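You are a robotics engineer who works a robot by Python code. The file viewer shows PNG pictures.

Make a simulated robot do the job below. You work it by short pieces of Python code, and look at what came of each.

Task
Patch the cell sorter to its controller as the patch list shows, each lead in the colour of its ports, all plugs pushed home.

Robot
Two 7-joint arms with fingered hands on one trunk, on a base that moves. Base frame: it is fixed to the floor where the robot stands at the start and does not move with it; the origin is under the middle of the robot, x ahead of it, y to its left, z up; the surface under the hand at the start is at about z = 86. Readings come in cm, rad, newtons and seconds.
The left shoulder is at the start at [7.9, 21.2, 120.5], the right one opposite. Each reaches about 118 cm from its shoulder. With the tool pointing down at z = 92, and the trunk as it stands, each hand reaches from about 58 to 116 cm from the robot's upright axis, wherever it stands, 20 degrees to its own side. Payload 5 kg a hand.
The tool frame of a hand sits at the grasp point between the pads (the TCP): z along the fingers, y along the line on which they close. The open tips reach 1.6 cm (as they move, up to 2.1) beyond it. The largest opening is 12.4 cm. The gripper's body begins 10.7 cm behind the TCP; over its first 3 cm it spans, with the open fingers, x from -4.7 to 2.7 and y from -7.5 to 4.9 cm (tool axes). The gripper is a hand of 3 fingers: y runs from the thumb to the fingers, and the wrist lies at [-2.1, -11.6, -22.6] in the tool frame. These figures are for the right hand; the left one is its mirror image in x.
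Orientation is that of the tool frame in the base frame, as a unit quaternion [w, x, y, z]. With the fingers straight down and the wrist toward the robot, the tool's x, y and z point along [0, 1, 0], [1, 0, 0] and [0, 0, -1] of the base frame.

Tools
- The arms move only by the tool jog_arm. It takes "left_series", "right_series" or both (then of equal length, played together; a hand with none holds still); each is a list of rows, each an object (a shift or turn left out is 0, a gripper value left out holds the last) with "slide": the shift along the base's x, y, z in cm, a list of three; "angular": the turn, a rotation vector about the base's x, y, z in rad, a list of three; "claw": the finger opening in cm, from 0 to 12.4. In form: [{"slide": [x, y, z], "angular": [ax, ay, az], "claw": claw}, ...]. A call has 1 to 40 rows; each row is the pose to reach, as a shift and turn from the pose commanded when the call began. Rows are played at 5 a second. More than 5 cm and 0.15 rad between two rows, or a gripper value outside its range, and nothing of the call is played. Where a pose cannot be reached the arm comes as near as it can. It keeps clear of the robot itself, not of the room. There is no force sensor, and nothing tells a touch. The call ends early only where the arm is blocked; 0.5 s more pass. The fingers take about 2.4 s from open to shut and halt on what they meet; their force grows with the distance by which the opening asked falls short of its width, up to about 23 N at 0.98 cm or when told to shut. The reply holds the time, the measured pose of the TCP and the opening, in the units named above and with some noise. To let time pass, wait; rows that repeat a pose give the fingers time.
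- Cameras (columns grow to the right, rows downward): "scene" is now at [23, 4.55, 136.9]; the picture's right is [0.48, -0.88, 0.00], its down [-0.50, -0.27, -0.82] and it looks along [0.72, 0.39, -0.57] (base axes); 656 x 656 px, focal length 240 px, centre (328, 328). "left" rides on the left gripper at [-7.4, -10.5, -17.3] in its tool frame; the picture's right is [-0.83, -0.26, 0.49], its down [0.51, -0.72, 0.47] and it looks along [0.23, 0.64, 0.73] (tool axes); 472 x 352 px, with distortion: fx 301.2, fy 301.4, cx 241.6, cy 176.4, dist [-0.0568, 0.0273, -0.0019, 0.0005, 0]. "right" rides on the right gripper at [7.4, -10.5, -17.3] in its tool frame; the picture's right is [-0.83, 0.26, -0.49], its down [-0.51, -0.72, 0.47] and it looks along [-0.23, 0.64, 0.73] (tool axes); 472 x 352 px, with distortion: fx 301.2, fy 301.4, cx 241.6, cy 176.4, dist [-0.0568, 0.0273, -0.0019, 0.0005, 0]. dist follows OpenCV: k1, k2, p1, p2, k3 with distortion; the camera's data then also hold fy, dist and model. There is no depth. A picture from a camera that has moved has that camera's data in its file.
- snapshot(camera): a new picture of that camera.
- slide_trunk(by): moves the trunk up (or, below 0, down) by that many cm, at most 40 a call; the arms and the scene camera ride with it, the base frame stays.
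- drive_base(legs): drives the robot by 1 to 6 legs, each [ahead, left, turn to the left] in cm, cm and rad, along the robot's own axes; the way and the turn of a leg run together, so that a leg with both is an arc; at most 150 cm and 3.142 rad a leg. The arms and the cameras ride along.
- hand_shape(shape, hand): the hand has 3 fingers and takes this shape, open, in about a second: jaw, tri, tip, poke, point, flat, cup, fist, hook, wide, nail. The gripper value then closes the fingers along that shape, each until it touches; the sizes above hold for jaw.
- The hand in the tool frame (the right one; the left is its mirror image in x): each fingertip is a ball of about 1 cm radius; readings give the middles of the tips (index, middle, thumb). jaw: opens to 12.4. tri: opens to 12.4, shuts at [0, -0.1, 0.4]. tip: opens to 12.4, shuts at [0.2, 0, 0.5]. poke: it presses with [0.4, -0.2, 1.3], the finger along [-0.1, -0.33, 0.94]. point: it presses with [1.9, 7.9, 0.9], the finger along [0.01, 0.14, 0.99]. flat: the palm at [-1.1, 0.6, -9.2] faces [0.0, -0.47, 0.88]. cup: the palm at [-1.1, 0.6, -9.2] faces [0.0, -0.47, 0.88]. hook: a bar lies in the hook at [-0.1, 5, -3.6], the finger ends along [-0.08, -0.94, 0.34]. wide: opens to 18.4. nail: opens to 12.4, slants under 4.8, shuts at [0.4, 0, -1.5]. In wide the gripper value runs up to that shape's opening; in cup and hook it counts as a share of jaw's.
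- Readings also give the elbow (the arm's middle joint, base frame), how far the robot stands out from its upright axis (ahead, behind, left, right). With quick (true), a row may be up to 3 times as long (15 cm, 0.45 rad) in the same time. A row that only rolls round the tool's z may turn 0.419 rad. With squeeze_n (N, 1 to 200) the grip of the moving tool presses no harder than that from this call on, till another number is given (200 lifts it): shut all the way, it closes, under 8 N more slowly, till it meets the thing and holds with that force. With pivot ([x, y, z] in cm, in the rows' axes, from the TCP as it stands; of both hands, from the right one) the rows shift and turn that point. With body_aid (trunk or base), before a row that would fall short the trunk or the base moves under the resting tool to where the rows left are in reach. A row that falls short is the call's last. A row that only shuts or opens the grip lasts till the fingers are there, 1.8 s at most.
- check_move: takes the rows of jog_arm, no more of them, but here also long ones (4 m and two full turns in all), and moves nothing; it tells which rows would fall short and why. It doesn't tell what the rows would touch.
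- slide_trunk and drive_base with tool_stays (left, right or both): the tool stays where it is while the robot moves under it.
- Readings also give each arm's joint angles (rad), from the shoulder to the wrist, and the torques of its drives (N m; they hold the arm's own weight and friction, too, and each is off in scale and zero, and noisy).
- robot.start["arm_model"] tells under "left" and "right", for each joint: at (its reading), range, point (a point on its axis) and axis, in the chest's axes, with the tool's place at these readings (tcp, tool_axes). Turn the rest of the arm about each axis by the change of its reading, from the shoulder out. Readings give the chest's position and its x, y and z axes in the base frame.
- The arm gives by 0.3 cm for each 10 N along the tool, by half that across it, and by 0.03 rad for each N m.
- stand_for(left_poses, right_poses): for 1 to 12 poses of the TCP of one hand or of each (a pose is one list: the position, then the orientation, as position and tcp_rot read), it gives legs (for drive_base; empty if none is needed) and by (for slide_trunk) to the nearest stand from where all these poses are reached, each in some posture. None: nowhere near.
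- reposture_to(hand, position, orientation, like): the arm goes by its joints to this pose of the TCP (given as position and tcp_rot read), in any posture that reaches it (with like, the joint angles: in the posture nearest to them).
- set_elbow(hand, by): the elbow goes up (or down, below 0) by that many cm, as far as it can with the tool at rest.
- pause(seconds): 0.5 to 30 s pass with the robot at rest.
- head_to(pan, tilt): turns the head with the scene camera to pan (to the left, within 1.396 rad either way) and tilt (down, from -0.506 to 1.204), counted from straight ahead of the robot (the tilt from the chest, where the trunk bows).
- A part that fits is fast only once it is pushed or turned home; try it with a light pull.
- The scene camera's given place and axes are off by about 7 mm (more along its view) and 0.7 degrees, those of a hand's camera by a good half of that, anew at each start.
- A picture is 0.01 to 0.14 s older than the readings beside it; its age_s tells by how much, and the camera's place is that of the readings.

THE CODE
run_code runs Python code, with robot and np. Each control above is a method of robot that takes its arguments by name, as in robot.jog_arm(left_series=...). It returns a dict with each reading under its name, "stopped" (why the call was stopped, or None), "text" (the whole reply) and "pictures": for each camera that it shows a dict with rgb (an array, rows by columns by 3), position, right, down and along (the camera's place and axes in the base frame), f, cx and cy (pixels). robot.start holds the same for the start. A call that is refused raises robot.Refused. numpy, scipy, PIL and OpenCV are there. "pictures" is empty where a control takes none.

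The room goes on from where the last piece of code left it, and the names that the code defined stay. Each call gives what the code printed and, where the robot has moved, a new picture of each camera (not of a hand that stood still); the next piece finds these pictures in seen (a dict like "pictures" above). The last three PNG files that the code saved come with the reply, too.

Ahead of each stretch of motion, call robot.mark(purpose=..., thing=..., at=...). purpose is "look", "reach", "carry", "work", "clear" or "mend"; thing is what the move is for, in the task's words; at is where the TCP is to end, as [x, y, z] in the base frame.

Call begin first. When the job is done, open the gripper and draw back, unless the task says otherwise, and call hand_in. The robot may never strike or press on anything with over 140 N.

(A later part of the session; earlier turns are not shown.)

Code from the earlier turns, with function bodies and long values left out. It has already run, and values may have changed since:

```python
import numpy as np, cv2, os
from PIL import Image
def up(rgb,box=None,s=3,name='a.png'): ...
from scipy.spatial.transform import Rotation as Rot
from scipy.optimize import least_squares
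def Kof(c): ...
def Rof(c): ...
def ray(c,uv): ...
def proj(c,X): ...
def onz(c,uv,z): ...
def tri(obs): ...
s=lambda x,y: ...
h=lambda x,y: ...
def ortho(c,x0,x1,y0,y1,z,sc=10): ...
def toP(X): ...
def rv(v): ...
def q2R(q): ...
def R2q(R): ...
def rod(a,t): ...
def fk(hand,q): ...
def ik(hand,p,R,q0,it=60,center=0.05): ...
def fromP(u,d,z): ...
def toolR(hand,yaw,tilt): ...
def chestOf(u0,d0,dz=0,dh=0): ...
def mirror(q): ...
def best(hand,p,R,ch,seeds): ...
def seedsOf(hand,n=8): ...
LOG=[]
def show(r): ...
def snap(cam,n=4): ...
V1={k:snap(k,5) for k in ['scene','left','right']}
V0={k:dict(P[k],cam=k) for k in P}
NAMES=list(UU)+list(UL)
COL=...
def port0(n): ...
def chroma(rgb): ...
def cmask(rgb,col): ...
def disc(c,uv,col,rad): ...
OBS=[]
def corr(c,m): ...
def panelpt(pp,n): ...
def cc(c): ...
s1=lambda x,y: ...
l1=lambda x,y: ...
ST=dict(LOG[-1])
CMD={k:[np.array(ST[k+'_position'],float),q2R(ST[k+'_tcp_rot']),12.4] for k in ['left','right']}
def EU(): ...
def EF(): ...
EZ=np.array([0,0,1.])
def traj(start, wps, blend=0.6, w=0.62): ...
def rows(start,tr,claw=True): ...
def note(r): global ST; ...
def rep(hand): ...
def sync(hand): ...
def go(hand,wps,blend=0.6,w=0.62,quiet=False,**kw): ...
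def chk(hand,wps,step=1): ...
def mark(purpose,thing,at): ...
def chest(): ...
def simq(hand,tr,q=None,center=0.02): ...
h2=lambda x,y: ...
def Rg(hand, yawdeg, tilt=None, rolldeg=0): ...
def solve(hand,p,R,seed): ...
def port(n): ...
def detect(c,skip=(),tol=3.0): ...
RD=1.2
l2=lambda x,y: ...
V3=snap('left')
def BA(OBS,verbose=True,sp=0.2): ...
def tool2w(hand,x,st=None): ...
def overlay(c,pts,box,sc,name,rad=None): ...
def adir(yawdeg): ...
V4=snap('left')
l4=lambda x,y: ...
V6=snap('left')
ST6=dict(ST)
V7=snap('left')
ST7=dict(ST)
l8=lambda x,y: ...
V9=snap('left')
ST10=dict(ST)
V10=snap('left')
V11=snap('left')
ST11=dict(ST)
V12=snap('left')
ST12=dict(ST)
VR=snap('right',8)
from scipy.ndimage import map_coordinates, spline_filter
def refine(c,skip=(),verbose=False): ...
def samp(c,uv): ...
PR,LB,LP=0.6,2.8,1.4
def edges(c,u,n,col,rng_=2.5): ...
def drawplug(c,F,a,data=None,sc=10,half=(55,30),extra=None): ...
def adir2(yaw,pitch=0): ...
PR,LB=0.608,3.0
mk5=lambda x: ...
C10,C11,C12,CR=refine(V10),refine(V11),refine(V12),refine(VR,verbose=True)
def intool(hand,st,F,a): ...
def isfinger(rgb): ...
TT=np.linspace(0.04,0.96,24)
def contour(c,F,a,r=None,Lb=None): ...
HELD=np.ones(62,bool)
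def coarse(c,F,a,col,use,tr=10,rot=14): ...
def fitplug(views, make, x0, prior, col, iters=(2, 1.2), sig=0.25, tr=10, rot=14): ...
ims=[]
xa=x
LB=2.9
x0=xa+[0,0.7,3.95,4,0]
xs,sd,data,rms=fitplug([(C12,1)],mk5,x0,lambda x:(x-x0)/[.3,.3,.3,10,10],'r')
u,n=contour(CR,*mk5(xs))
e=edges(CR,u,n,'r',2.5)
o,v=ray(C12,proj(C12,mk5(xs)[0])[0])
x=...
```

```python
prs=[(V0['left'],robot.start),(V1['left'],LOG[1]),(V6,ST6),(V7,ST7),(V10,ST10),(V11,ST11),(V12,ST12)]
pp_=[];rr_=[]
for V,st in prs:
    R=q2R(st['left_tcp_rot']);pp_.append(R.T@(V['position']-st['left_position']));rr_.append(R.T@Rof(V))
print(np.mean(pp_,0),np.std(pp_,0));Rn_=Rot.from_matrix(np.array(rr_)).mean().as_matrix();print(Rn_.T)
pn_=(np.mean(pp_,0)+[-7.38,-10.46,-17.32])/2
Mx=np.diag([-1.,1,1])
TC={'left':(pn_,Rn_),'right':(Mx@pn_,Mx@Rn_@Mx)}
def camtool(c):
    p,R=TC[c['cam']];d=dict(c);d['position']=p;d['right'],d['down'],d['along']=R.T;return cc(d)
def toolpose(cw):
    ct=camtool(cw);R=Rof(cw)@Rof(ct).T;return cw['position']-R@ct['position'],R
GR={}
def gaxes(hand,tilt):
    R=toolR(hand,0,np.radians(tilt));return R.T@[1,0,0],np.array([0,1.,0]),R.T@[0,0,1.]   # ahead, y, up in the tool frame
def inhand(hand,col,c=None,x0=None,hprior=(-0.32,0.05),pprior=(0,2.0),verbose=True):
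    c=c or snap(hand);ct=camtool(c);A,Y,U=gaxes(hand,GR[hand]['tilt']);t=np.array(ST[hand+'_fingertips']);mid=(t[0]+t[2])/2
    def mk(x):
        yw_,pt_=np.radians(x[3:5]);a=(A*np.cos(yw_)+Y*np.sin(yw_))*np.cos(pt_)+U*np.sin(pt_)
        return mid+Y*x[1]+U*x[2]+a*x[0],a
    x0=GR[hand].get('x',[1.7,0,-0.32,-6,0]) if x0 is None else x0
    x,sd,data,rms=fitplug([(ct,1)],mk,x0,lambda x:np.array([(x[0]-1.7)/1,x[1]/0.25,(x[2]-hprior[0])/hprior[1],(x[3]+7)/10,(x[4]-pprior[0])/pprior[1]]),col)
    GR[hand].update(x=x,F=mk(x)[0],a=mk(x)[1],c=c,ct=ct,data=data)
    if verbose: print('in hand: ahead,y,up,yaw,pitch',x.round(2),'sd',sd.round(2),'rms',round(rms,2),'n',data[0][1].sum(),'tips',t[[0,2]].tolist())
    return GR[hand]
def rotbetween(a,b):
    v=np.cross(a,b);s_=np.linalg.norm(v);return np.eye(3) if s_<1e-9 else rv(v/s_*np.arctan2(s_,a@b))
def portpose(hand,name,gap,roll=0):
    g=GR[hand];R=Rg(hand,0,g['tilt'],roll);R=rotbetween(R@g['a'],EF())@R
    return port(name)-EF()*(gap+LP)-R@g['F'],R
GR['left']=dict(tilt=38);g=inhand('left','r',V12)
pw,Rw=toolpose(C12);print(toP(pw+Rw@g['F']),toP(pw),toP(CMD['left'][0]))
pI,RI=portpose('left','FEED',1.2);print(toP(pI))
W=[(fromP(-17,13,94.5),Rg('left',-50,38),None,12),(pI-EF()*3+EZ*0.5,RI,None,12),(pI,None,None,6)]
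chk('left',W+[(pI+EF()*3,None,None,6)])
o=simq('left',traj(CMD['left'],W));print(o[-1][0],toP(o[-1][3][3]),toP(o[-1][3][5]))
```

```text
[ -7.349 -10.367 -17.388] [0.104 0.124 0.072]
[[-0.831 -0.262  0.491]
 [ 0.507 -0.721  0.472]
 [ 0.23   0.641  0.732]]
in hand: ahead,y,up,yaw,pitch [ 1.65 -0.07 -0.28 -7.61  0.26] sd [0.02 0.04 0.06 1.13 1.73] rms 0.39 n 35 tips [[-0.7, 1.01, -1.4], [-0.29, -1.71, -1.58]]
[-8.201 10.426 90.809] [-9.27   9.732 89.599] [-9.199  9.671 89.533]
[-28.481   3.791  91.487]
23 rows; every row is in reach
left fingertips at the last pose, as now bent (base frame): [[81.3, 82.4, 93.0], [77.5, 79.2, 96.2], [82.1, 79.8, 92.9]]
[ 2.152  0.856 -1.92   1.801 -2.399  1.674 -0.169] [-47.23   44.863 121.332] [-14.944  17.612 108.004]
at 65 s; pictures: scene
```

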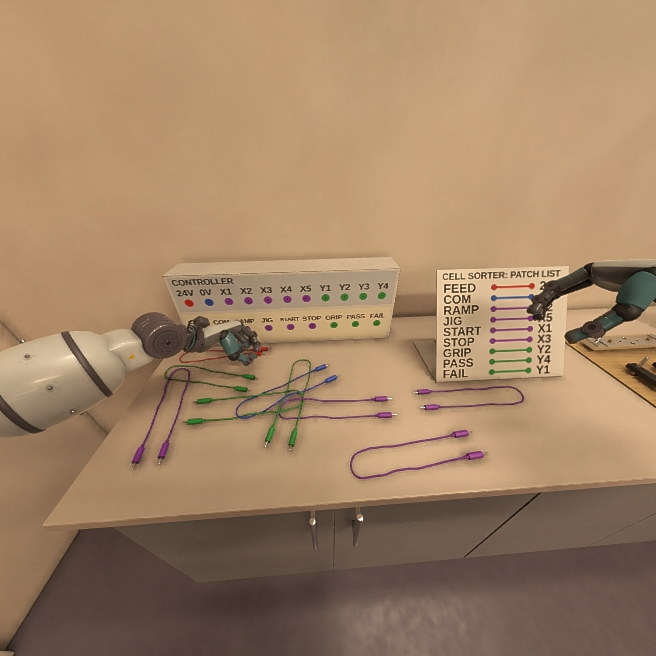

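```python
mark('carry','red lead, first plug to FEED',pI+EF()*2.6)
go('left',W)
def status(hand,col,name,sc=8,**kw):
    c=snap(hand);g=inhand(hand,col,c,**kw);cw=refine(c,skip=kw.get('skip',()),verbose=True);pw,Rw=toolpose(cw)
    F,a=pw+Rw@g['F'],Rw@g['a'];tip=F+a*LP;e=toP(tip)-toP(port(name))
    print('tip-port u,d,z',e.round(2),'axis yaw,pitch',np.degrees([np.arcsin(-a@EU()),np.arcsin(a[2])]).round(1),'tool(cam)-cmd',(toP(pw)-toP(CMD[hand][0])).round(2))
    g.update(pw=pw,Rw=Rw,cw=cw,tip=tip,aw=a,err=e)
    im=drawplug(cw,F,a,g['data'][0][2],sc=sc,half=(75,45),extra=[port(name)-EF()*t for t in (0,max(e[1],0))])
    Image.fromarray(im).save('a.png');return g
g=status('left','r','FEED');print(toP(ST['left_elbow']))
```

```text
left t 69.8 stop None P [-28.61   3.86  91.38] meas-cmd [-0.13  0.07 -0.11] rot [-0.004 -0.003 -0.002] gap 0.36 q [1.721, 0.876, -1.349, 1.803, -2.665, 1.843, -0.415]
in hand: ahead,y,up,yaw,pitch [ 1.73 -0.12 -0.32 -4.73  1.22] sd [0.02 0.03 0.05 1.16 1.86] rms 0.3 n 34 tips [[-0.7, 1.01, -1.4], [-0.23, -1.61, -1.59]]
['24V', '0V'] [-0.226 -0.039 -0.057  0.001 -0.     0.   ] 0.13386618153614904
tip-port u,d,z [-0.25  1.36 -0.01] axis yaw,pitch [2.8 1.1] tool(cam)-cmd [-0.11  0.21 -0.01]
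[-47.862  47.4   109.27 ]
at 70 s; pictures: scene, left, a.png
```

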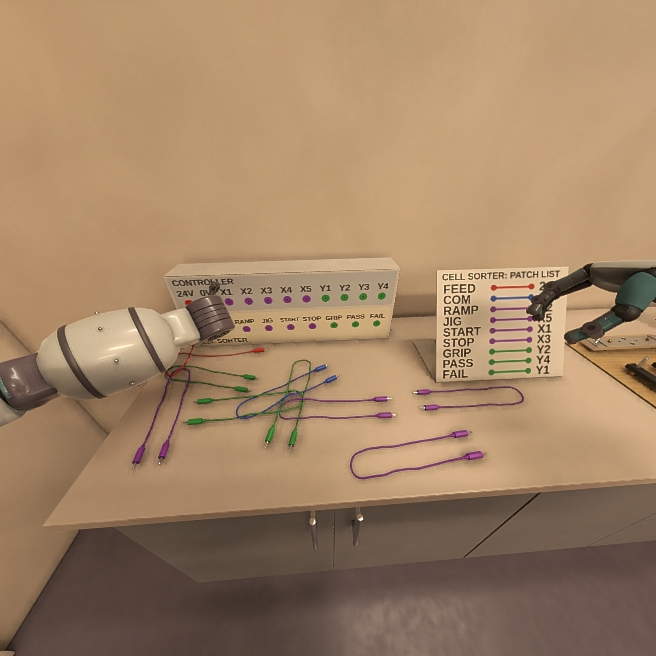

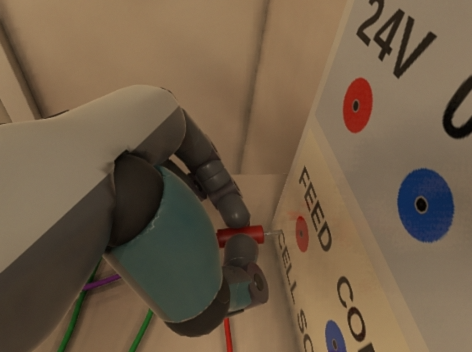

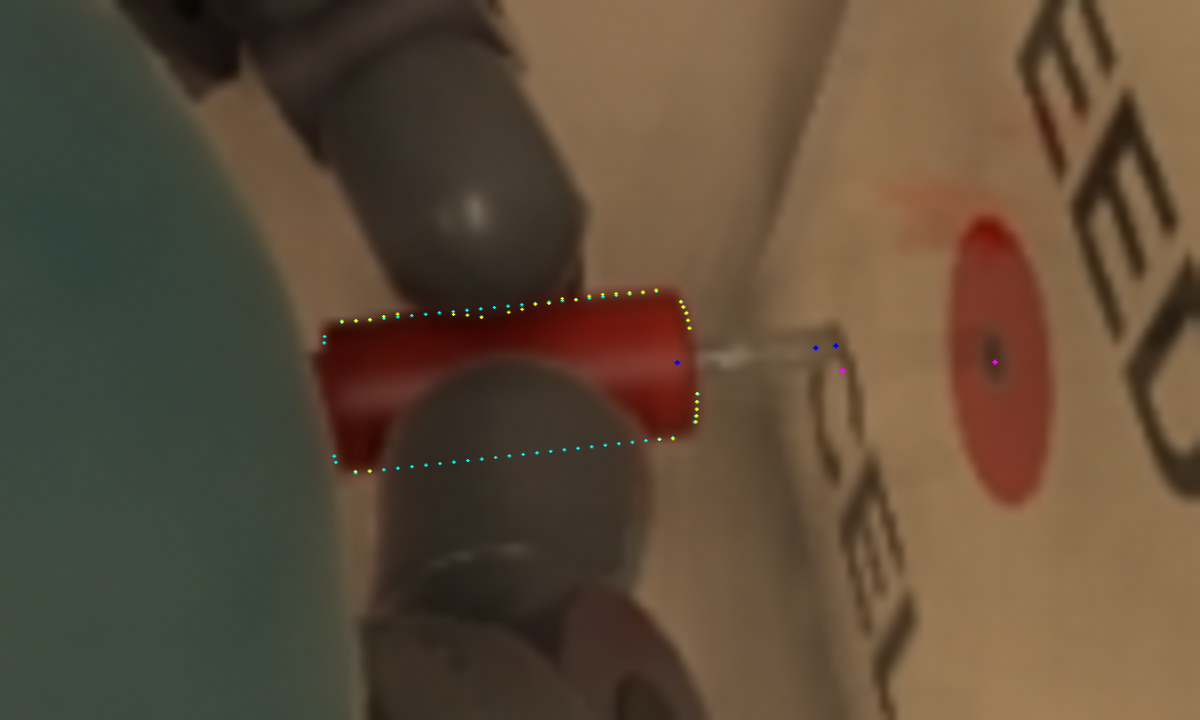

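```python
def feat(I,col):
    c=chroma(np.clip(I,0,255))
    return {'r':c[...,0]-c[...,1],'g':c[...,1]-c[...,0],'b':c[...,2]-c[...,0],'p':c[...,2]+0.3*c[...,0]-1.3*c[...,1]}[col]
def rimfit(c,c2,n,search=4.0):
    X=port(n);t=np.linspace(0,2*np.pi,48,endpoint=False);dirs=np.cos(t)[:,None]*EU()+np.sin(t)[:,None]*EZ
    q=(X-c2['position'])@Rof(c2)
    if q[2]<4 or abs(q[0]/q[2])>(1.4 if c['cam']=='scene' else 0.9) or abs(q[1]/q[2])>(1.4 if c['cam']=='scene' else 0.68): return None
    u=proj(c2,X+RD*dirs);tg=np.roll(u,-1,0)-np.roll(u,1,0);nn=np.c_[tg[:,1],-tg[:,0]];nn/=np.linalg.norm(nn,axis=1)[:,None];cen=proj(c2,X)[0];nn*=np.sign(((u-cen)*nn).sum(1))[:,None]
    H,W=c['rgb'].shape[:2];minor=np.min(((u-cen)*nn).sum(1));sh=np.zeros(3)
    if minor<3.5: return None
    din=min(2.2,minor*0.45)
    for rg in (min(search*max(1,18/q[2]),minor*0.7),1.5):
        uu=u+sh[:2];ss=np.arange(-rg-2.6,rg+2.61,0.1);I=samp(c,uu[:,None]+ss[None,:,None]*nn[:,None]);Fe=feat(I,COL[n]);e=np.full(48,np.nan)
        ki=int(din*10)
        for i in range(48):
            if not(3<uu[i,0]<W-4 and 3<uu[i,1]<H-4): continue
            g=-np.gradient(Fe[i]);k=np.argmax(g[26:-26])+26;ci,co=I[i,k-ki],I[i,k+24]
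            if Fe[i,k-ki]-Fe[i,k+24]<0.09 or co.sum()<ci.sum()*1.0: continue
            g=np.gradient(I[i]@(co-ci));j=np.argmax(g[k-12:k+13])+k-12;wg=np.clip(g[j-12:j+13]-0.3*g[j],0,None);e[i]=(wg*ss[j-12:j+13]).sum()/wg.sum()
        ok=~np.isnan(e)
        if ok.sum()<26: return None
        sol=least_squares(lambda p:np.r_[(nn[ok]@p[:2]+p[2]-e[ok])/0.25,p[2]/0.15],np.zeros(3),loss='cauchy');sh[:2]+=sol.x[:2]
    good=np.abs(sol.fun[:-1])<2.0
    if good.sum()<26 or np.linalg.eigvalsh(nn[ok][good].T@nn[ok][good])[0]<2.0: return None
    return cen+sh[:2],sol.x[2],good.sum()
_det0=detect
def detect(c,skip=(),tol=3.0):
    if c['cam']=='scene': return _det0(c,skip,tol)
    c2=cc(c);o={}
    for n in NAMES:
        if n in skip: continue
        d=rimfit(c,c2,n)
        if d is not None: o[n]=d[0]
    if len(o)<2:
        o2=_det0(c,skip,tol);o2.update(o);o=o2
    return o
for V in (V3,V4,V9,V12,g['c']):
    o=detect(V);o0=_det0(V);print({n:(o[n]-o0[n]).round(2).tolist() if n in o0 else 'new' for n in o})
for V in (V9,V12,g['c']): OBS.append((V,detect(V)))
PP,MNT=BA(OBS);C0=np.array([PP[0],PP[1],0]);hd=PP[2]
V13=g['c']
for pp in [(0,30)]:
    for V,st in ((V10,ST11),(V11,ST11),(V12,ST12),(V13,ST)):
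        s_=ST;ST=st;inhand('left','r',V,pprior=pp,x0=[1.7,0,-0.32,-6,0]);ST=s_
```

```text
{'X1': 'new', 'X2': 'new', 'X3': [-0.03, 0.18], 'X4': [-0.07, 0.18], 'X5': [-0.05, 0.23], 'Y1': [-0.17, 0.3], 'JIG': [0.12, -0.09], 'START': [0.03, -0.03], 'STOP': [0.05, -0.05], 'GRIP': [-0.02, 0.05], 'PASS': [0.01, 0.03]}
{'COM': 'new', 'JIG': [0.05, -0.05], 'START': [0.03, -0.01], 'STOP': [0.01, 0.01], 'GRIP': [0.04, -0.02]}
{'COM': [-0.06, -0.05], 'JIG': [0.02, -0.06], 'START': [0.04, 0.01], 'STOP': [0.01, -0.02], 'GRIP': [0.06, -0.06]}
{'JIG': [0.07, -0.07], 'START': [0.04, -0.03], 'STOP': [0.03, -0.03], 'GRIP': [0.03, -0.01], 'PASS': 'new'}
{'24V': [0.0, -0.06], '0V': [-0.06, 0.28], 'FEED': 'new'}
panel [ 91.26   54.779   0.299 102.659  92.65    5.698   7.     -0.   ] [0.059 0.057 0.002 0.102 0.102 0.003 0.004 0.005]
scene [ 0.171  0.326 -0.605  0.002  0.     0.01 ] [0.181 0.233 0.115 0.003 0.002 0.001]
left [-0.346 -0.145  0.065 -0.004  0.001  0.   ] [0.057 0.083 0.084 0.001 0.001 0.001]
right [-0.13   0.31   0.775 -0.002  0.     0.004] [0.101 0.124 0.111 0.002 0.002 0.001]
cost 22.32944371421623 371 last view [-0.022  0.01  -0.017  0.    -0.     0.   ]
in hand: ahead,y,up,yaw,pitch [  1.67   0.17  -0.31 -12.41  -1.54] sd [0.02 0.04 0.05 2.34 3.46] rms 0.17 n 29 tips [[-0.59, 1.02, -1.45], [-0.37, -1.61, -1.71]]
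in hand: ahead,y,up,yaw,pitch [ 1.58  0.   -0.3  -9.62 -0.29] sd [0.02 0.03 0.05 2.31 3.55] rms 0.26 n 35 tips [[-0.59, 1.02, -1.45], [-0.37, -1.61, -1.71]]
in hand: ahead,y,up,yaw,pitch [ 1.57  0.05 -0.28 -7.98  0.69] sd [0.02 0.04 0.06 2.14 3.42] rms 0.38 n 35 tips [[-0.7, 1.01, -1.4], [-0.29, -1.71, -1.58]]
in hand: ahead,y,up,yaw,pitch [ 1.66 -0.   -0.32 -6.74  4.39] sd [0.02 0.03 0.05 2.01 3.27] rms 0.3 n 34 tips [[-0.7, 1.01, -1.4], [-0.23, -1.61, -1.59]]
at 70 s; pictures: none, as the robot has not moved
```

```python
def aim(hand,name,gap,frac=1.0):
    # commanded pose that puts the pin tip 'gap' before the port, on its axis
    g=GR[hand];dR=rotbetween(g['aw'],EF());dR=rv(frac*Rot.from_matrix(dR).as_rotvec())
    R=dR@g['Rw'];tip_t=g['F']+g['a']*LP;p=port(name)-EF()*gap-R@tip_t
    return g['cmd'][0]+p-g['pw'],dR@g['cmd'][1]
_st0=status
def status(hand,col,name,**kw):
    g=_st0(hand,col,name,**kw);g['cmd']=[CMD[hand][0].copy(),CMD[hand][1].copy()];return g
g=status('left','r','FEED',pprior=(4,3))
p1,R1_=aim('left','FEED',0.6);p2,_=aim('left','FEED',-0.5)
mark('work','red lead, push the plug into FEED',p2+EF()*0.9)
tq0=np.array(ST['left_joint torques'])
go('left',[(p1,R1_,None,2),(p2,None,None,1.5)],blend=0.3)
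print(np.array(ST['left_joint torques'])-tq0)
g=status('left','r','FEED',pprior=(4,3))
```

```text
in hand: ahead,y,up,yaw,pitch [ 1.66  0.   -0.32 -6.68  4.26] sd [0.02 0.03 0.05 1.37 2.22] rms 0.31 n 35 tips [[-0.7, 1.01, -1.4], [-0.23, -1.61, -1.59]]
['24V', '0V', 'FEED', 'COM'] [-0.046 -0.002 -0.039 -0.001  0.     0.   ] 0.244007514533223
tip-port u,d,z [-0.12  1.39  0.16] axis yaw,pitch [0.9 4.1] tool(cam)-cmd [-0.03  0.03 -0.04]
left t 71.9 stop None P [-28.26   2.2   91.52] meas-cmd [0.07 0.09 0.01] rot [ 0.003 -0.    -0.002] gap 0.39 q [1.902, 0.853, -1.557, 1.73, -2.512, 1.782, -0.408]
[ 3.8  -5.63  0.86 -2.79 -0.56 -0.32  0.09]
in hand: ahead,y,up,yaw,pitch [ 1.53 -0.01 -0.33 -5.88  4.6 ] sd [0.02 0.03 0.05 1.39 2.26] rms 0.34 n 28 tips [[-0.7, 1.01, -1.4], [-0.33, -1.65, -1.59]]
['24V', '0V', 'FEED'] [-0.121 -0.002  0.078  0.     0.001 -0.   ] 0.11277023774692907
tip-port u,d,z [ 0.03 -0.31  0.11] axis yaw,pitch [0.7 0.2] tool(cam)-cmd [-0.    0.14  0.04]
at 72 s; pictures: scene, left, a.png
```

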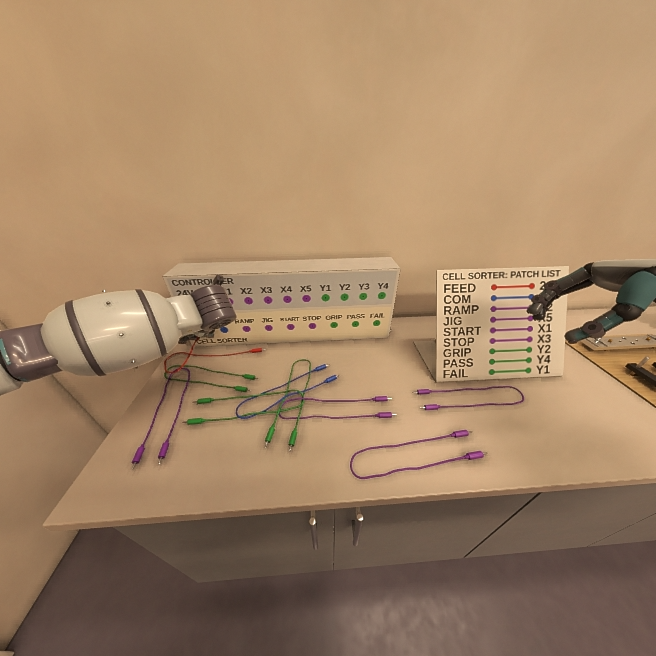

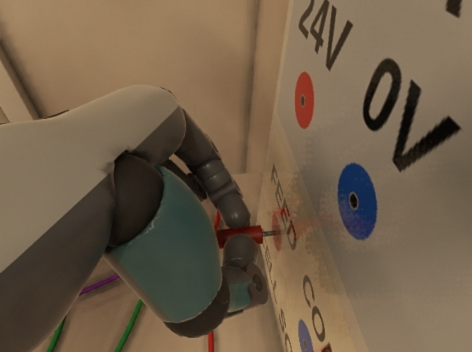

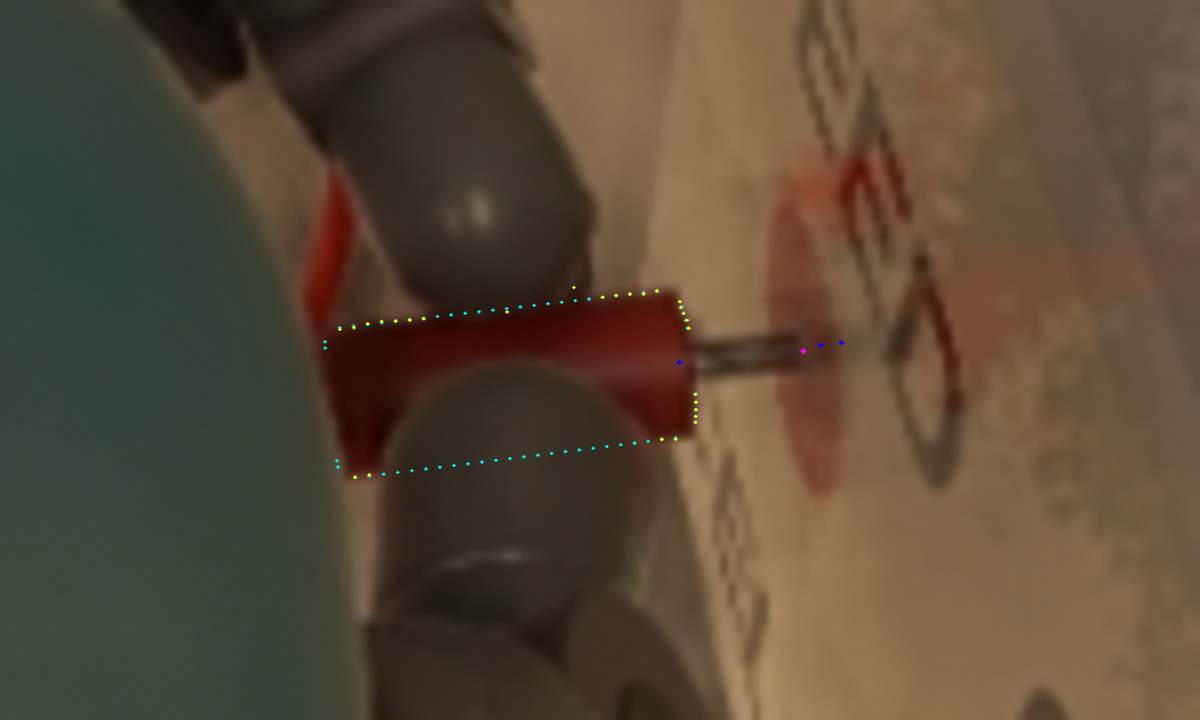

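```python
print(toP(g['cw']['position']))
tq1=np.array(ST['left_joint torques'])
go('left',[(CMD['left'][0]+EF()*1.2-EZ*0.04,None,None,1.5)],blend=0.3)
print(np.array(ST['left_joint torques'])-tq1)
g=status('left','r','FEED',pprior=(4,3));print(toP(g['cw']['position']))
```

```text
[-17.564   4.797 109.983]
left t 73.5 stop None P [-28.22   1.14  91.53] meas-cmd [0.11 0.24 0.06] rot [ 0.003 -0.    -0.004] gap 0.35 q [1.904, 0.836, -1.555, 1.696, -2.513, 1.77, -0.422]
[ 3.11  1.03  1.16 -0.89 -0.92 -0.96  0.31]
in hand: ahead,y,up,yaw,pitch [ 1.13 -0.05 -0.32 -7.72  4.36] sd [0.02 0.03 0.05 1.65 2.46] rms 0.28 n 22 tips [[-0.69, 1.02, -1.4], [-0.25, -1.57, -1.7]]
['24V', '0V'] [-0.178  0.028 -0.02   0.    -0.     0.   ] 0.03407702433122495
tip-port u,d,z [ 0.19 -0.89  0.14] axis yaw,pitch [-1.2 -0. ] tool(cam)-cmd [0.08 0.29 0.09]
[-17.486   3.78  109.991]
at 74 s; pictures: scene, left, a.png
```

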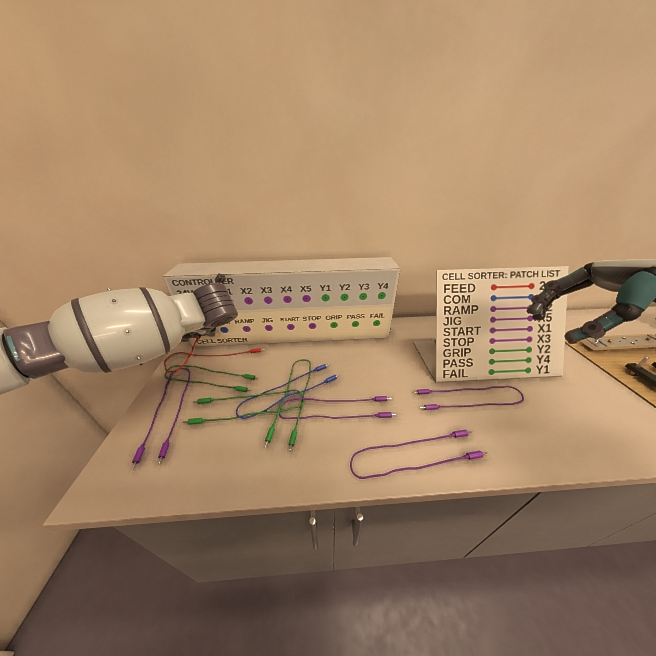

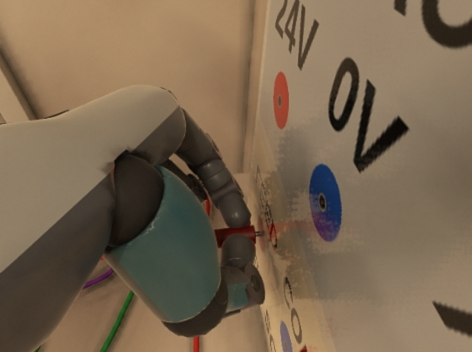

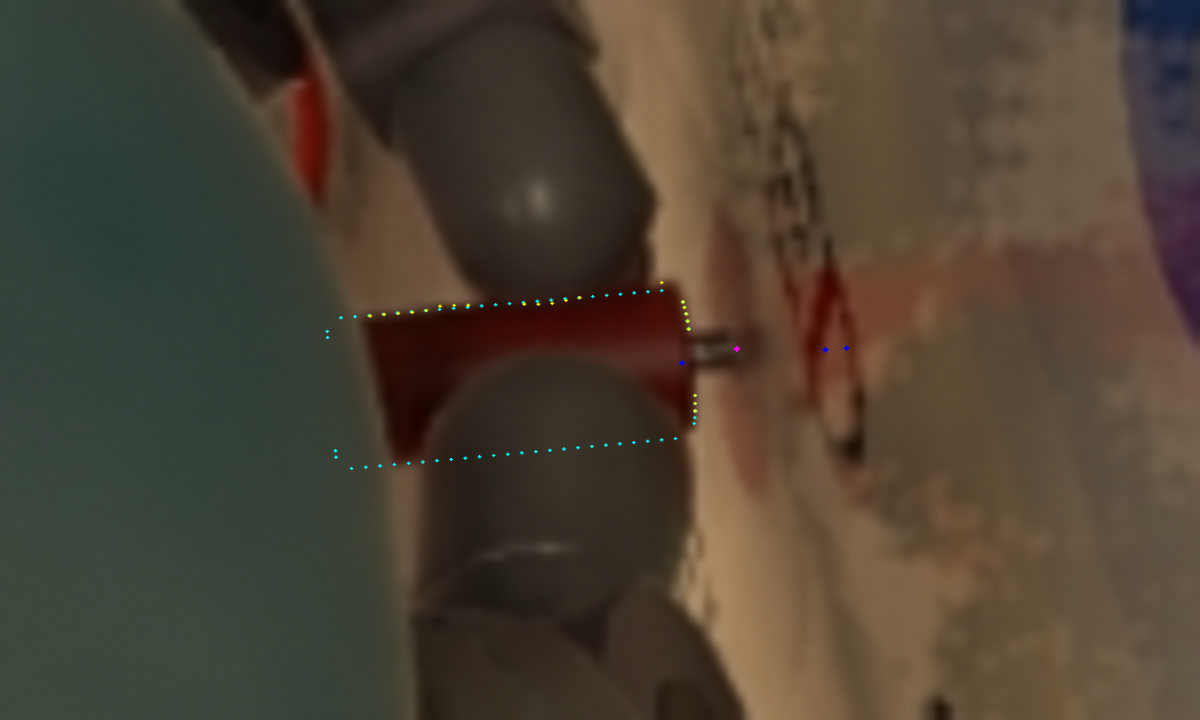

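```python
def force(hand,dt):
    pc,Rc=chest();t,R,pts,axs=fk(hand,np.array(ST[hand+'_joint angles']));J=np.cross(axs,t-pts)/100
    w=1/np.array([0.7,0.7,0.5,0.45,0.12,0.12,0.08]);f=np.linalg.lstsq(J*w[:,None],np.array(dt)*w,rcond=None)[0];f=Rc@f
    return np.array([f@EU(),f@EF(),f[2]]).round(1)
print('dF (right, into panel, up)',force('left',np.array(ST['left_joint torques'])-tq1))
go('left',[(CMD['left'][0]-EF()*0.3,None,0,2,0.3),(CMD['left'][0]-EF()*1.35,None,0,2)],blend=0.2,squeeze_n=2.5)
print(force('left',np.array(ST['left_joint torques'])-tq1))
g=status('left','r','FEED',pprior=(4,3),x0=[2.1,0,-0.32,-7,4])
```

```text
dF (right, into panel, up) [-0.5  5.9  0.7]
left t 75.2 stop None P [-28.33   2.2   91.53] meas-cmd [-0.   -0.05  0.06] rot [ 0.003 -0.    -0.002] gap 0.36 q [1.901, 0.853, -1.553, 1.73, -2.513, 1.782, -0.41]
[-0.1 -7.3 -2. ]
in hand: ahead,y,up,yaw,pitch [ 2.07  0.01 -0.32 -5.76  6.19] sd [0.02 0.03 0.05 1.49 2.39] rms 0.08 n 25 tips [[-0.6, 0.97, -1.39], [-0.31, -1.71, -1.59]]
['24V', '0V', 'COM'] [ 0.031 -0.041 -0.062  0.     0.     0.   ] 0.06449848559697102
tip-port u,d,z [ 0.12 -0.89  0.2 ] axis yaw,pitch [0.8 1.9] tool(cam)-cmd [ 0.08 -0.1   0.09]
at 75 s; pictures: scene, left, a.png
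```

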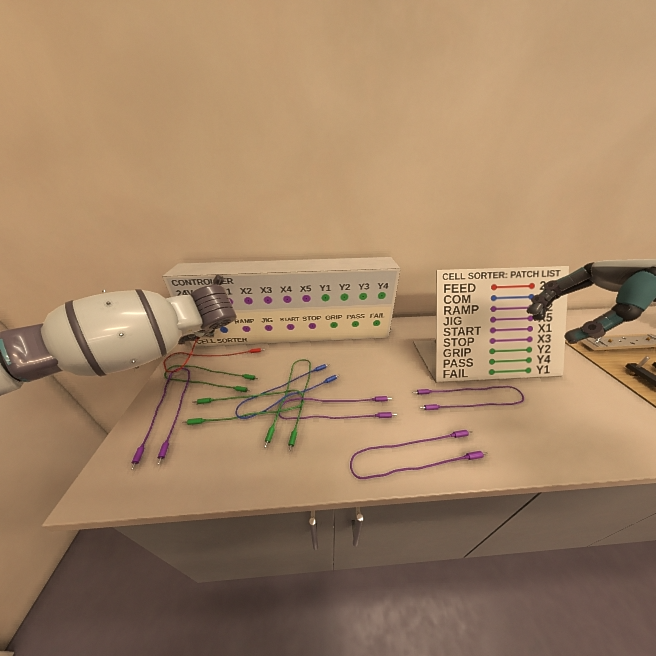

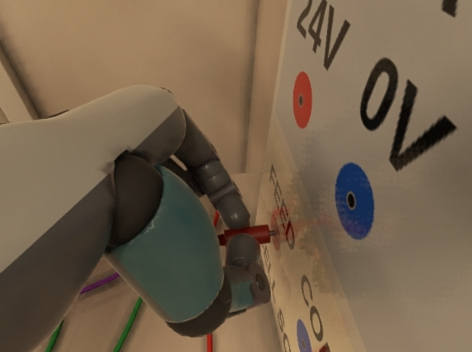

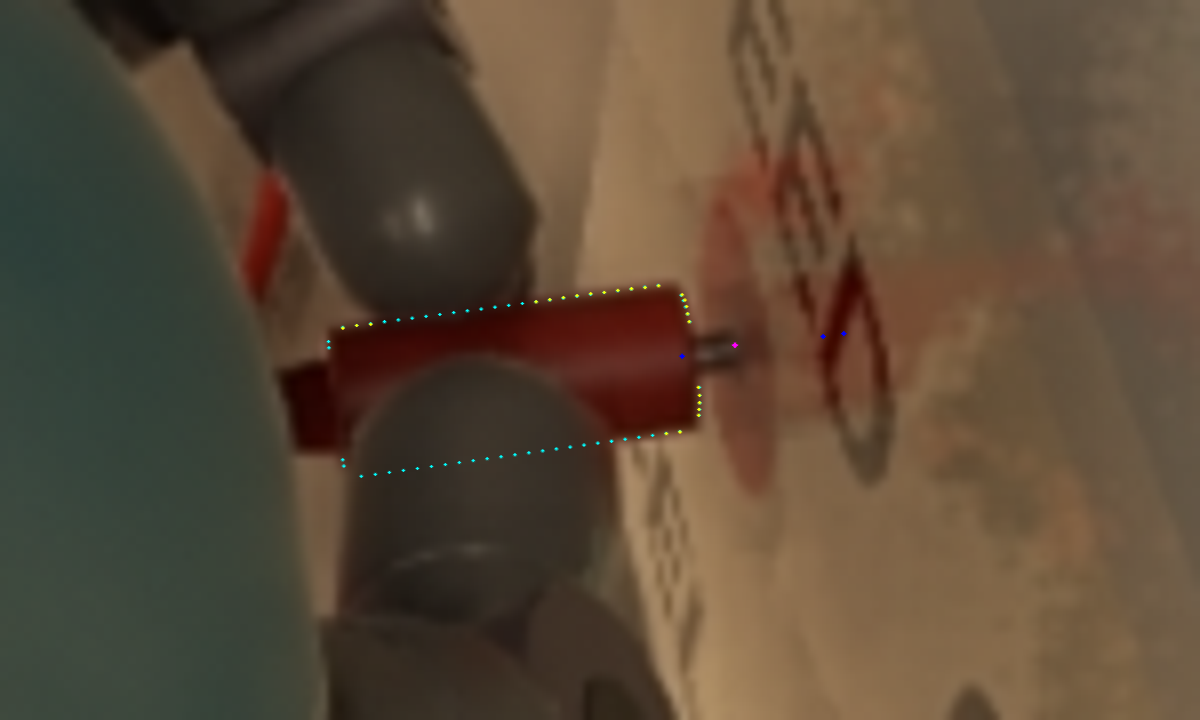

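```python
tq2=np.array(ST['left_joint torques'])
p0=CMD['left'][0]-EZ*0.1
go('left',[(p0,None,0,2,0.6),(p0+EF()*1.05,None,0,1.5)],blend=0.2,squeeze_n=200)
print(force('left',np.array(ST['left_joint torques'])-tq2))
g=status('left','r','FEED',x0=[1.8,0,-0.32,-7,2])
```

```text
left t 77.2 stop None P [-28.35   1.69  91.5 ] meas-cmd [-0.02  0.49  0.13] rot [ 0.004  0.    -0.002] gap 0.27 q [1.901, 0.843, -1.553, 1.71, -2.513, 1.775, -0.417]
[-1.4 15.   0.2]
in hand: ahead,y,up,yaw,pitch [ 1.7   0.02 -0.31 -5.37  2.43] sd [0.02 0.03 0.05 1.46 2.32] rms 0.45 n 29 tips [[-0.76, 0.93, -1.31], [-0.1, -1.43, -1.66]]
['24V', '0V'] [ 0.052  0.078  0.058 -0.     0.001  0.001] 0.0982437490367829
tip-port u,d,z [-0.01 -0.93 -0.05] axis yaw,pitch [ 1.2 -2. ] tool(cam)-cmd [0.08 0.52 0.18]
at 77 s; pictures: scene, left, a.png
```

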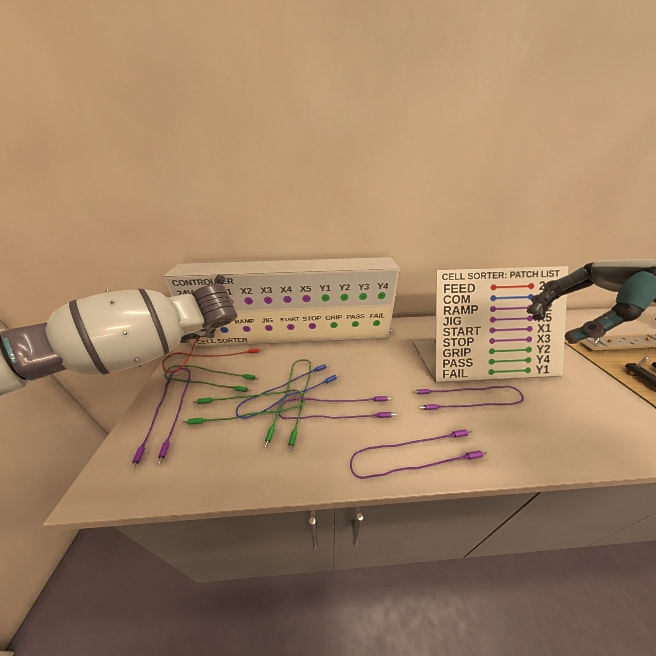

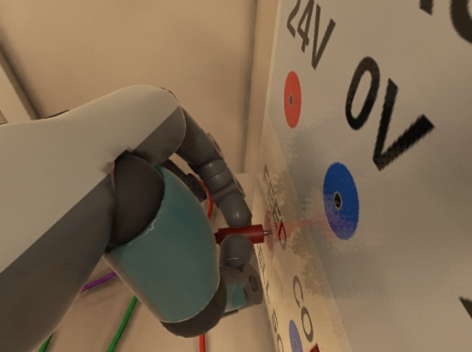

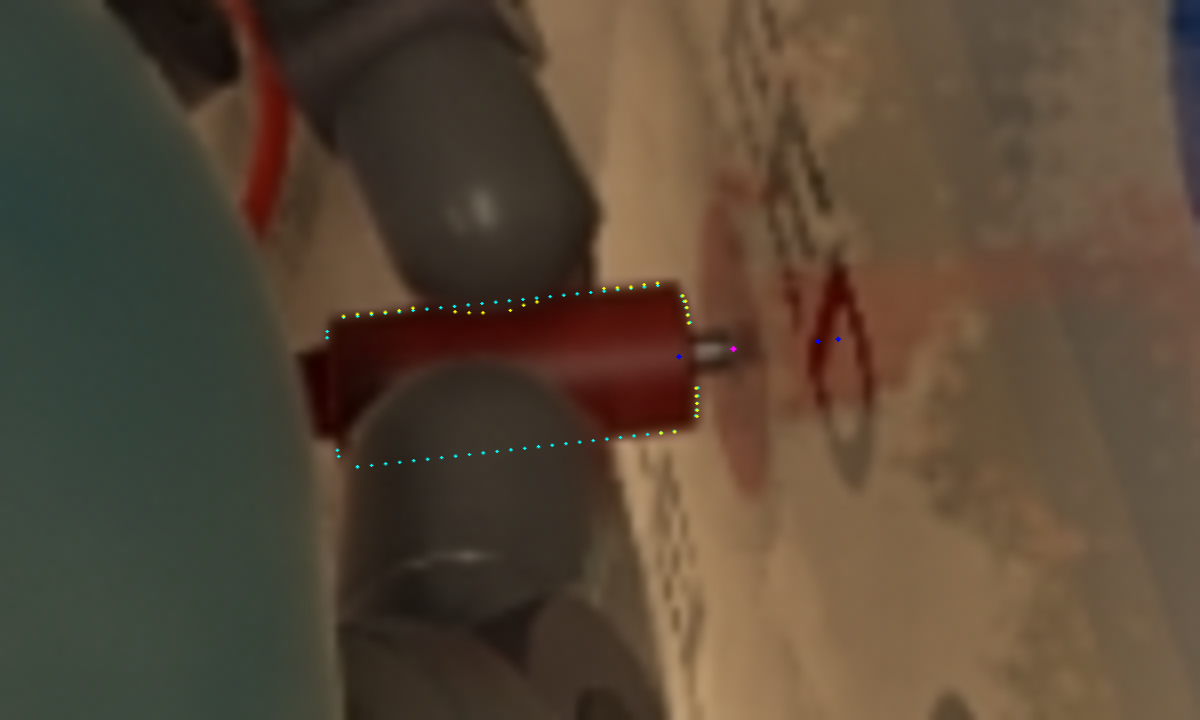

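```python
p0=CMD['left'][0].copy()
go('left',[(p0-EF()*0.6,None,0,2,0.4),(p0-EF()*1.9,None,0,2),(p0-EF()*2.45-EZ*0.15,None,0,2)],blend=0.2,squeeze_n=2.5)
print(force('left',np.array(ST['left_joint torques'])-tq2),ST['left_fingertips'])
c=snap('left');up(c['rgb'],(180,170,330,300),7,'a.png')
```

```text
left t 79.2 stop None P [-28.32   3.67  91.21] meas-cmd [ 0.01  0.02 -0.01] rot [ 0.005 -0.002 -0.002] gap 0.32 q [1.892, 0.873, -1.552, 1.77, -2.515, 1.798, -0.393]
[-0.2  3.9 -0.7] [[-0.66, 0.96, -1.4], [1.14, -0.45, -6.32], [-0.38, -1.73, -1.55]]
at 79 s; pictures: scene, left, a.png
```

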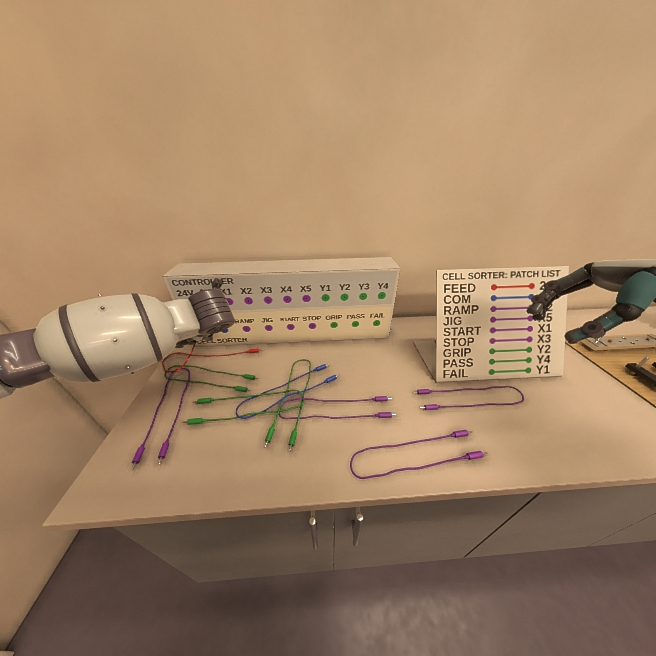

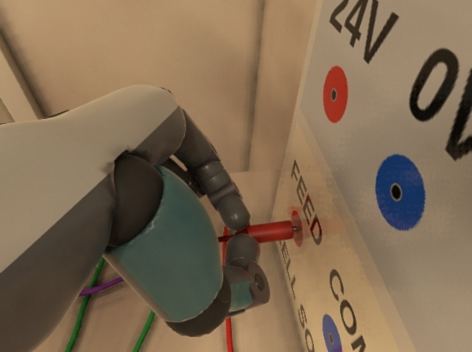

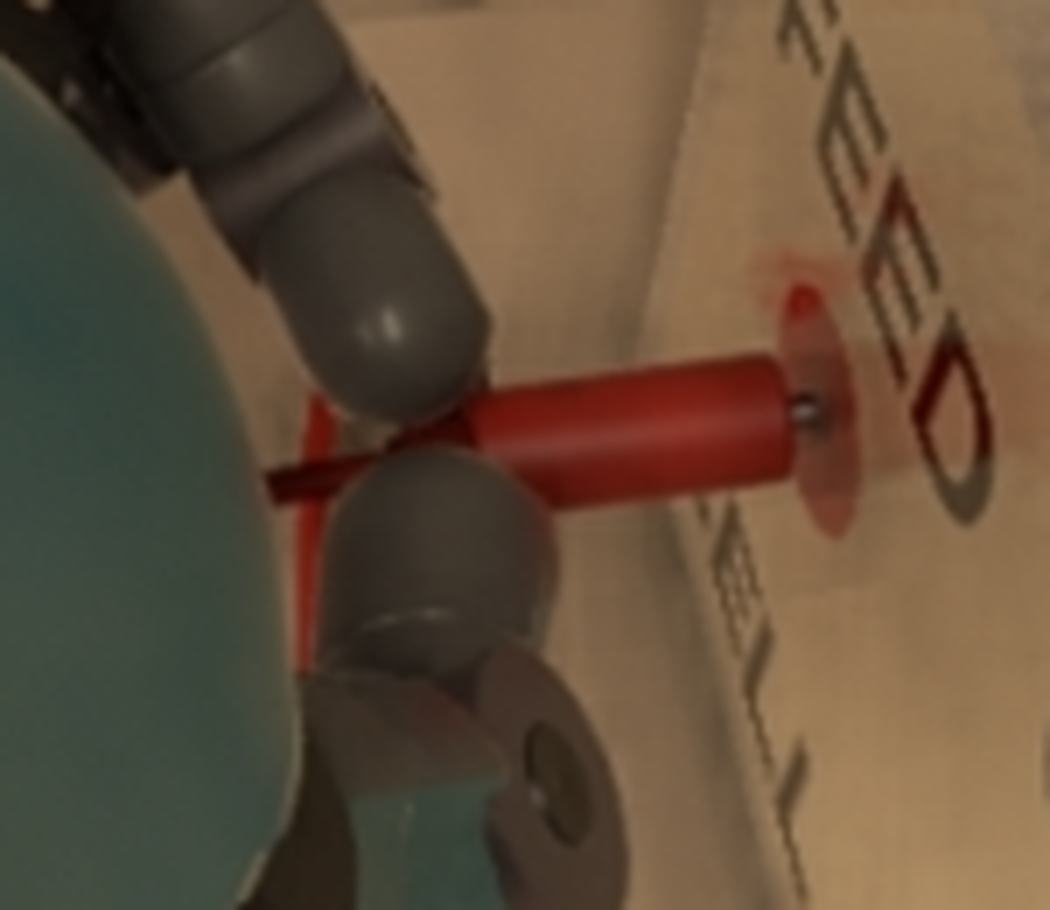

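```python
def plugin(hand,name,col,c=None,sc=8,fn='a.png',skip=()):
    # depth of a plug that sits in a port
    c=c or snap(hand);cw=refine(c,skip=skip);P0=port(name)
    def mk(x):
        a=adir2(x[1],x[2]);return P0-a*x[0]+EU()*x[3]+EZ*x[4],a
    x,sd,data,rms=fitplug([(cw,0)],mk,[0.3,0,0,0,0],lambda x:np.array([(x[0]-0.3)/1,x[1]/3,x[2]/3,x[3]/0.04,x[4]/0.04]),col,tr=7,rot=6)
    print(name,'gap,yaw,pitch,du,dz',x.round(2),'rms',round(rms,2),data[0][1].sum(),'front pts',data[0][1][48:58].sum())
    Image.fromarray(drawplug(cw,*mk(x),data[0][2],sc=sc,half=(65,40),extra=[P0])).save(fn);return x
x=plugin('left','FEED','r',c,fn='b.png')
p0=CMD['left'][0].copy()
go('left',[(p0,None,0,2,0.8)],blend=0.02,squeeze_n=200);print(ST['left_fingertips'])
tq3=np.array(ST['left_joint torques'])
go('left',[(p0+EF()*1.1,None,0,1.5)],blend=0.2)
print(force('left',np.array(ST['left_joint torques'])-tq3),ST['left_fingertips'])
x=plugin('left','FEED','r')
```

```text
FEED gap,yaw,pitch,du,dz [ 0.46  2.58 -1.61  0.03  0.01] rms 0.28 52 front pts 8
left t 80.2 stop None P [-28.26   3.77  91.22] meas-cmd [ 0.07  0.12 -0.  ] rot [ 0.005 -0.002 -0.002] gap 0.12 q [1.892, 0.873, -1.552, 1.772, -2.515, 1.798, -0.393]
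[[-0.65, 0.93, -1.37], [1.19, -0.45, -7.0], [-0.37, -1.59, -1.55]]
left t 81.6 stop None P [-28.22   3.01  91.4 ] meas-cmd [0.11 0.46 0.18] rot [ 0.004 -0.    -0.006] gap 0.12 q [1.892, 0.862, -1.552, 1.749, -2.517, 1.787, -0.401]
[-0.  10.2  1. ] [[-0.65, 0.93, -1.37], [1.2, -0.23, -7.04], [-0.12, -1.51, -1.58]]
FEED gap,yaw,pitch,du,dz [-0.17  0.86 -0.61  0.05  0.05] rms 0.22 54 front pts 10
at 82 s; pictures: scene, left, b.png, a.png
```

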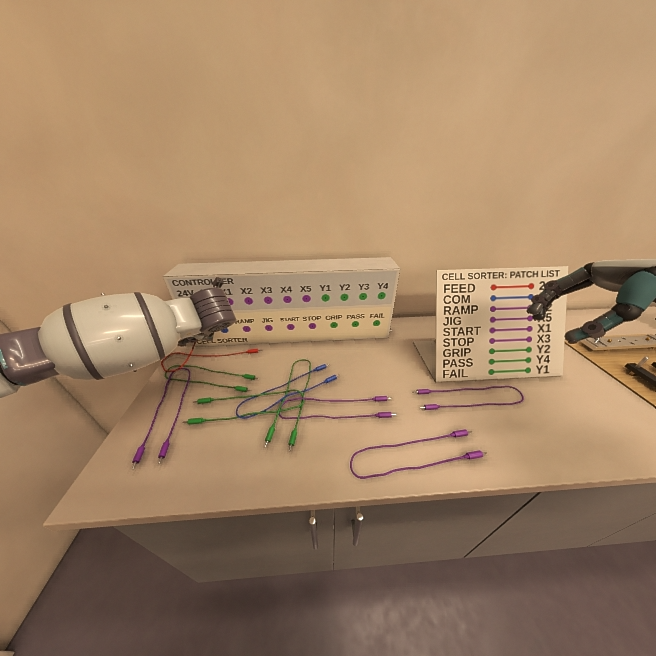

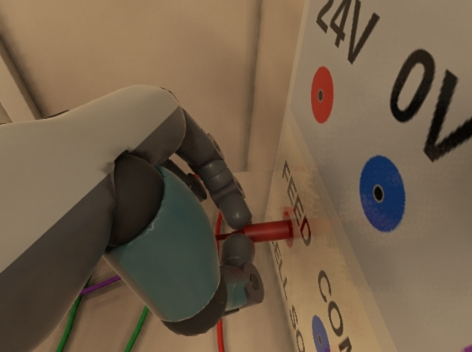

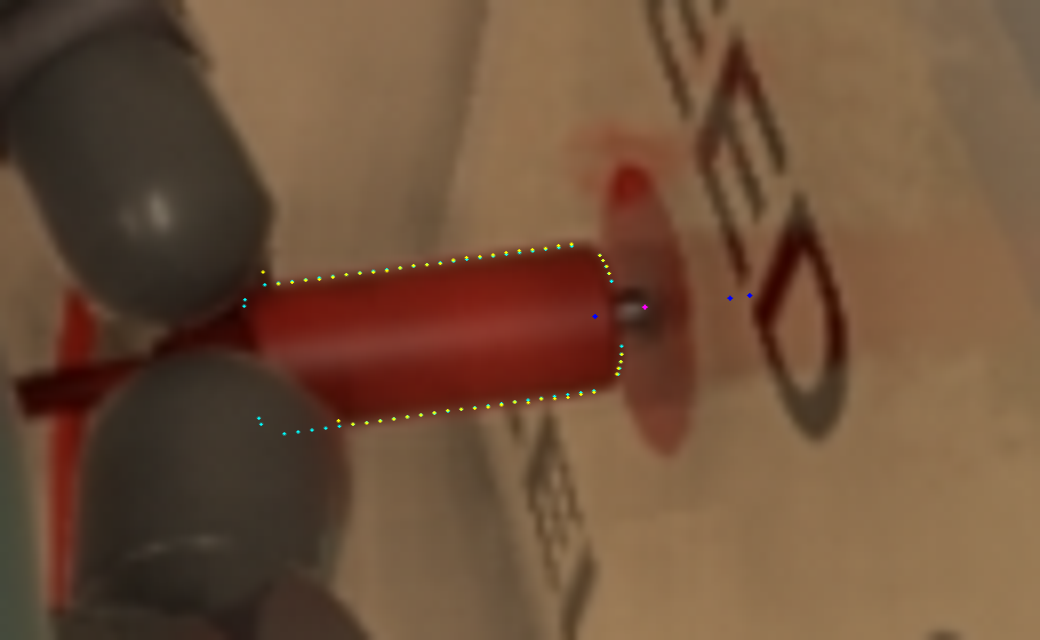

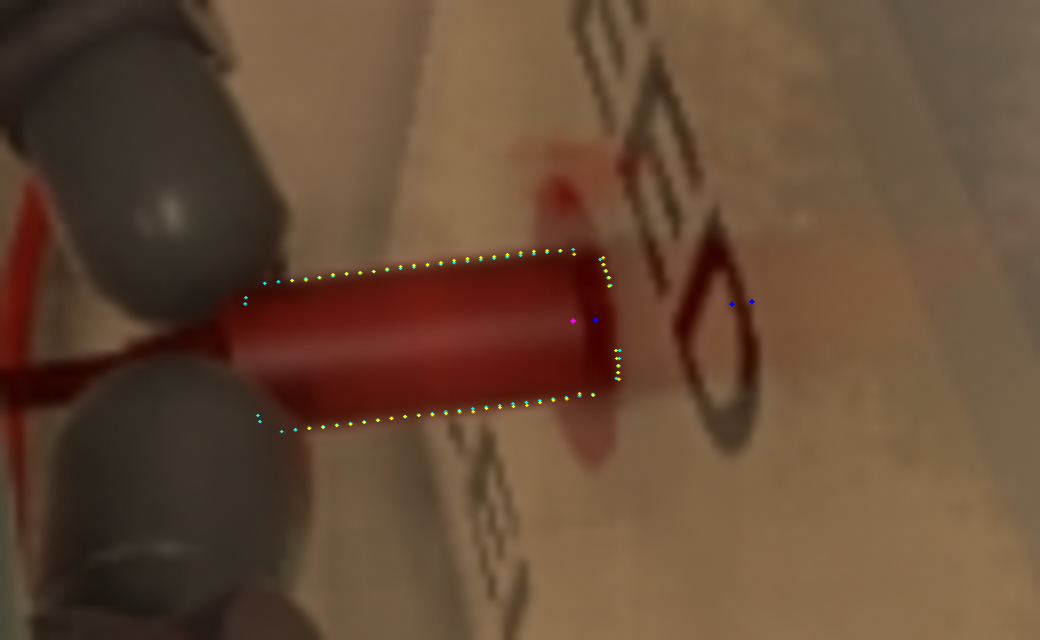

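```python
p0=CMD['left'][0].copy()
go('left',[(p0-EF()*0.95,None,0,2)],blend=0.2,squeeze_n=10)
print(force('left',np.array(ST['left_joint torques'])-tq3),ST['left_fingertips'])
x=plugin('left','FEED','r')
```

```text
left t 82.8 stop None P [-28.3    3.39  91.09] meas-cmd [ 0.03 -0.12 -0.13] rot [ 0.003 -0.    -0.002] gap 0.02 q [1.89, 0.869, -1.55, 1.765, -2.517, 1.796, -0.396]
[-0.1 -5.7  1.8] [[-0.56, 0.8, -1.35], [1.18, -0.38, -7.13], [-0.25, -1.47, -1.57]]
FEED gap,yaw,pitch,du,dz [-0.16  2.11 -2.4   0.07  0.09] rms 0.21 60 front pts 10
at 83 s; pictures: scene, left, a.png
```

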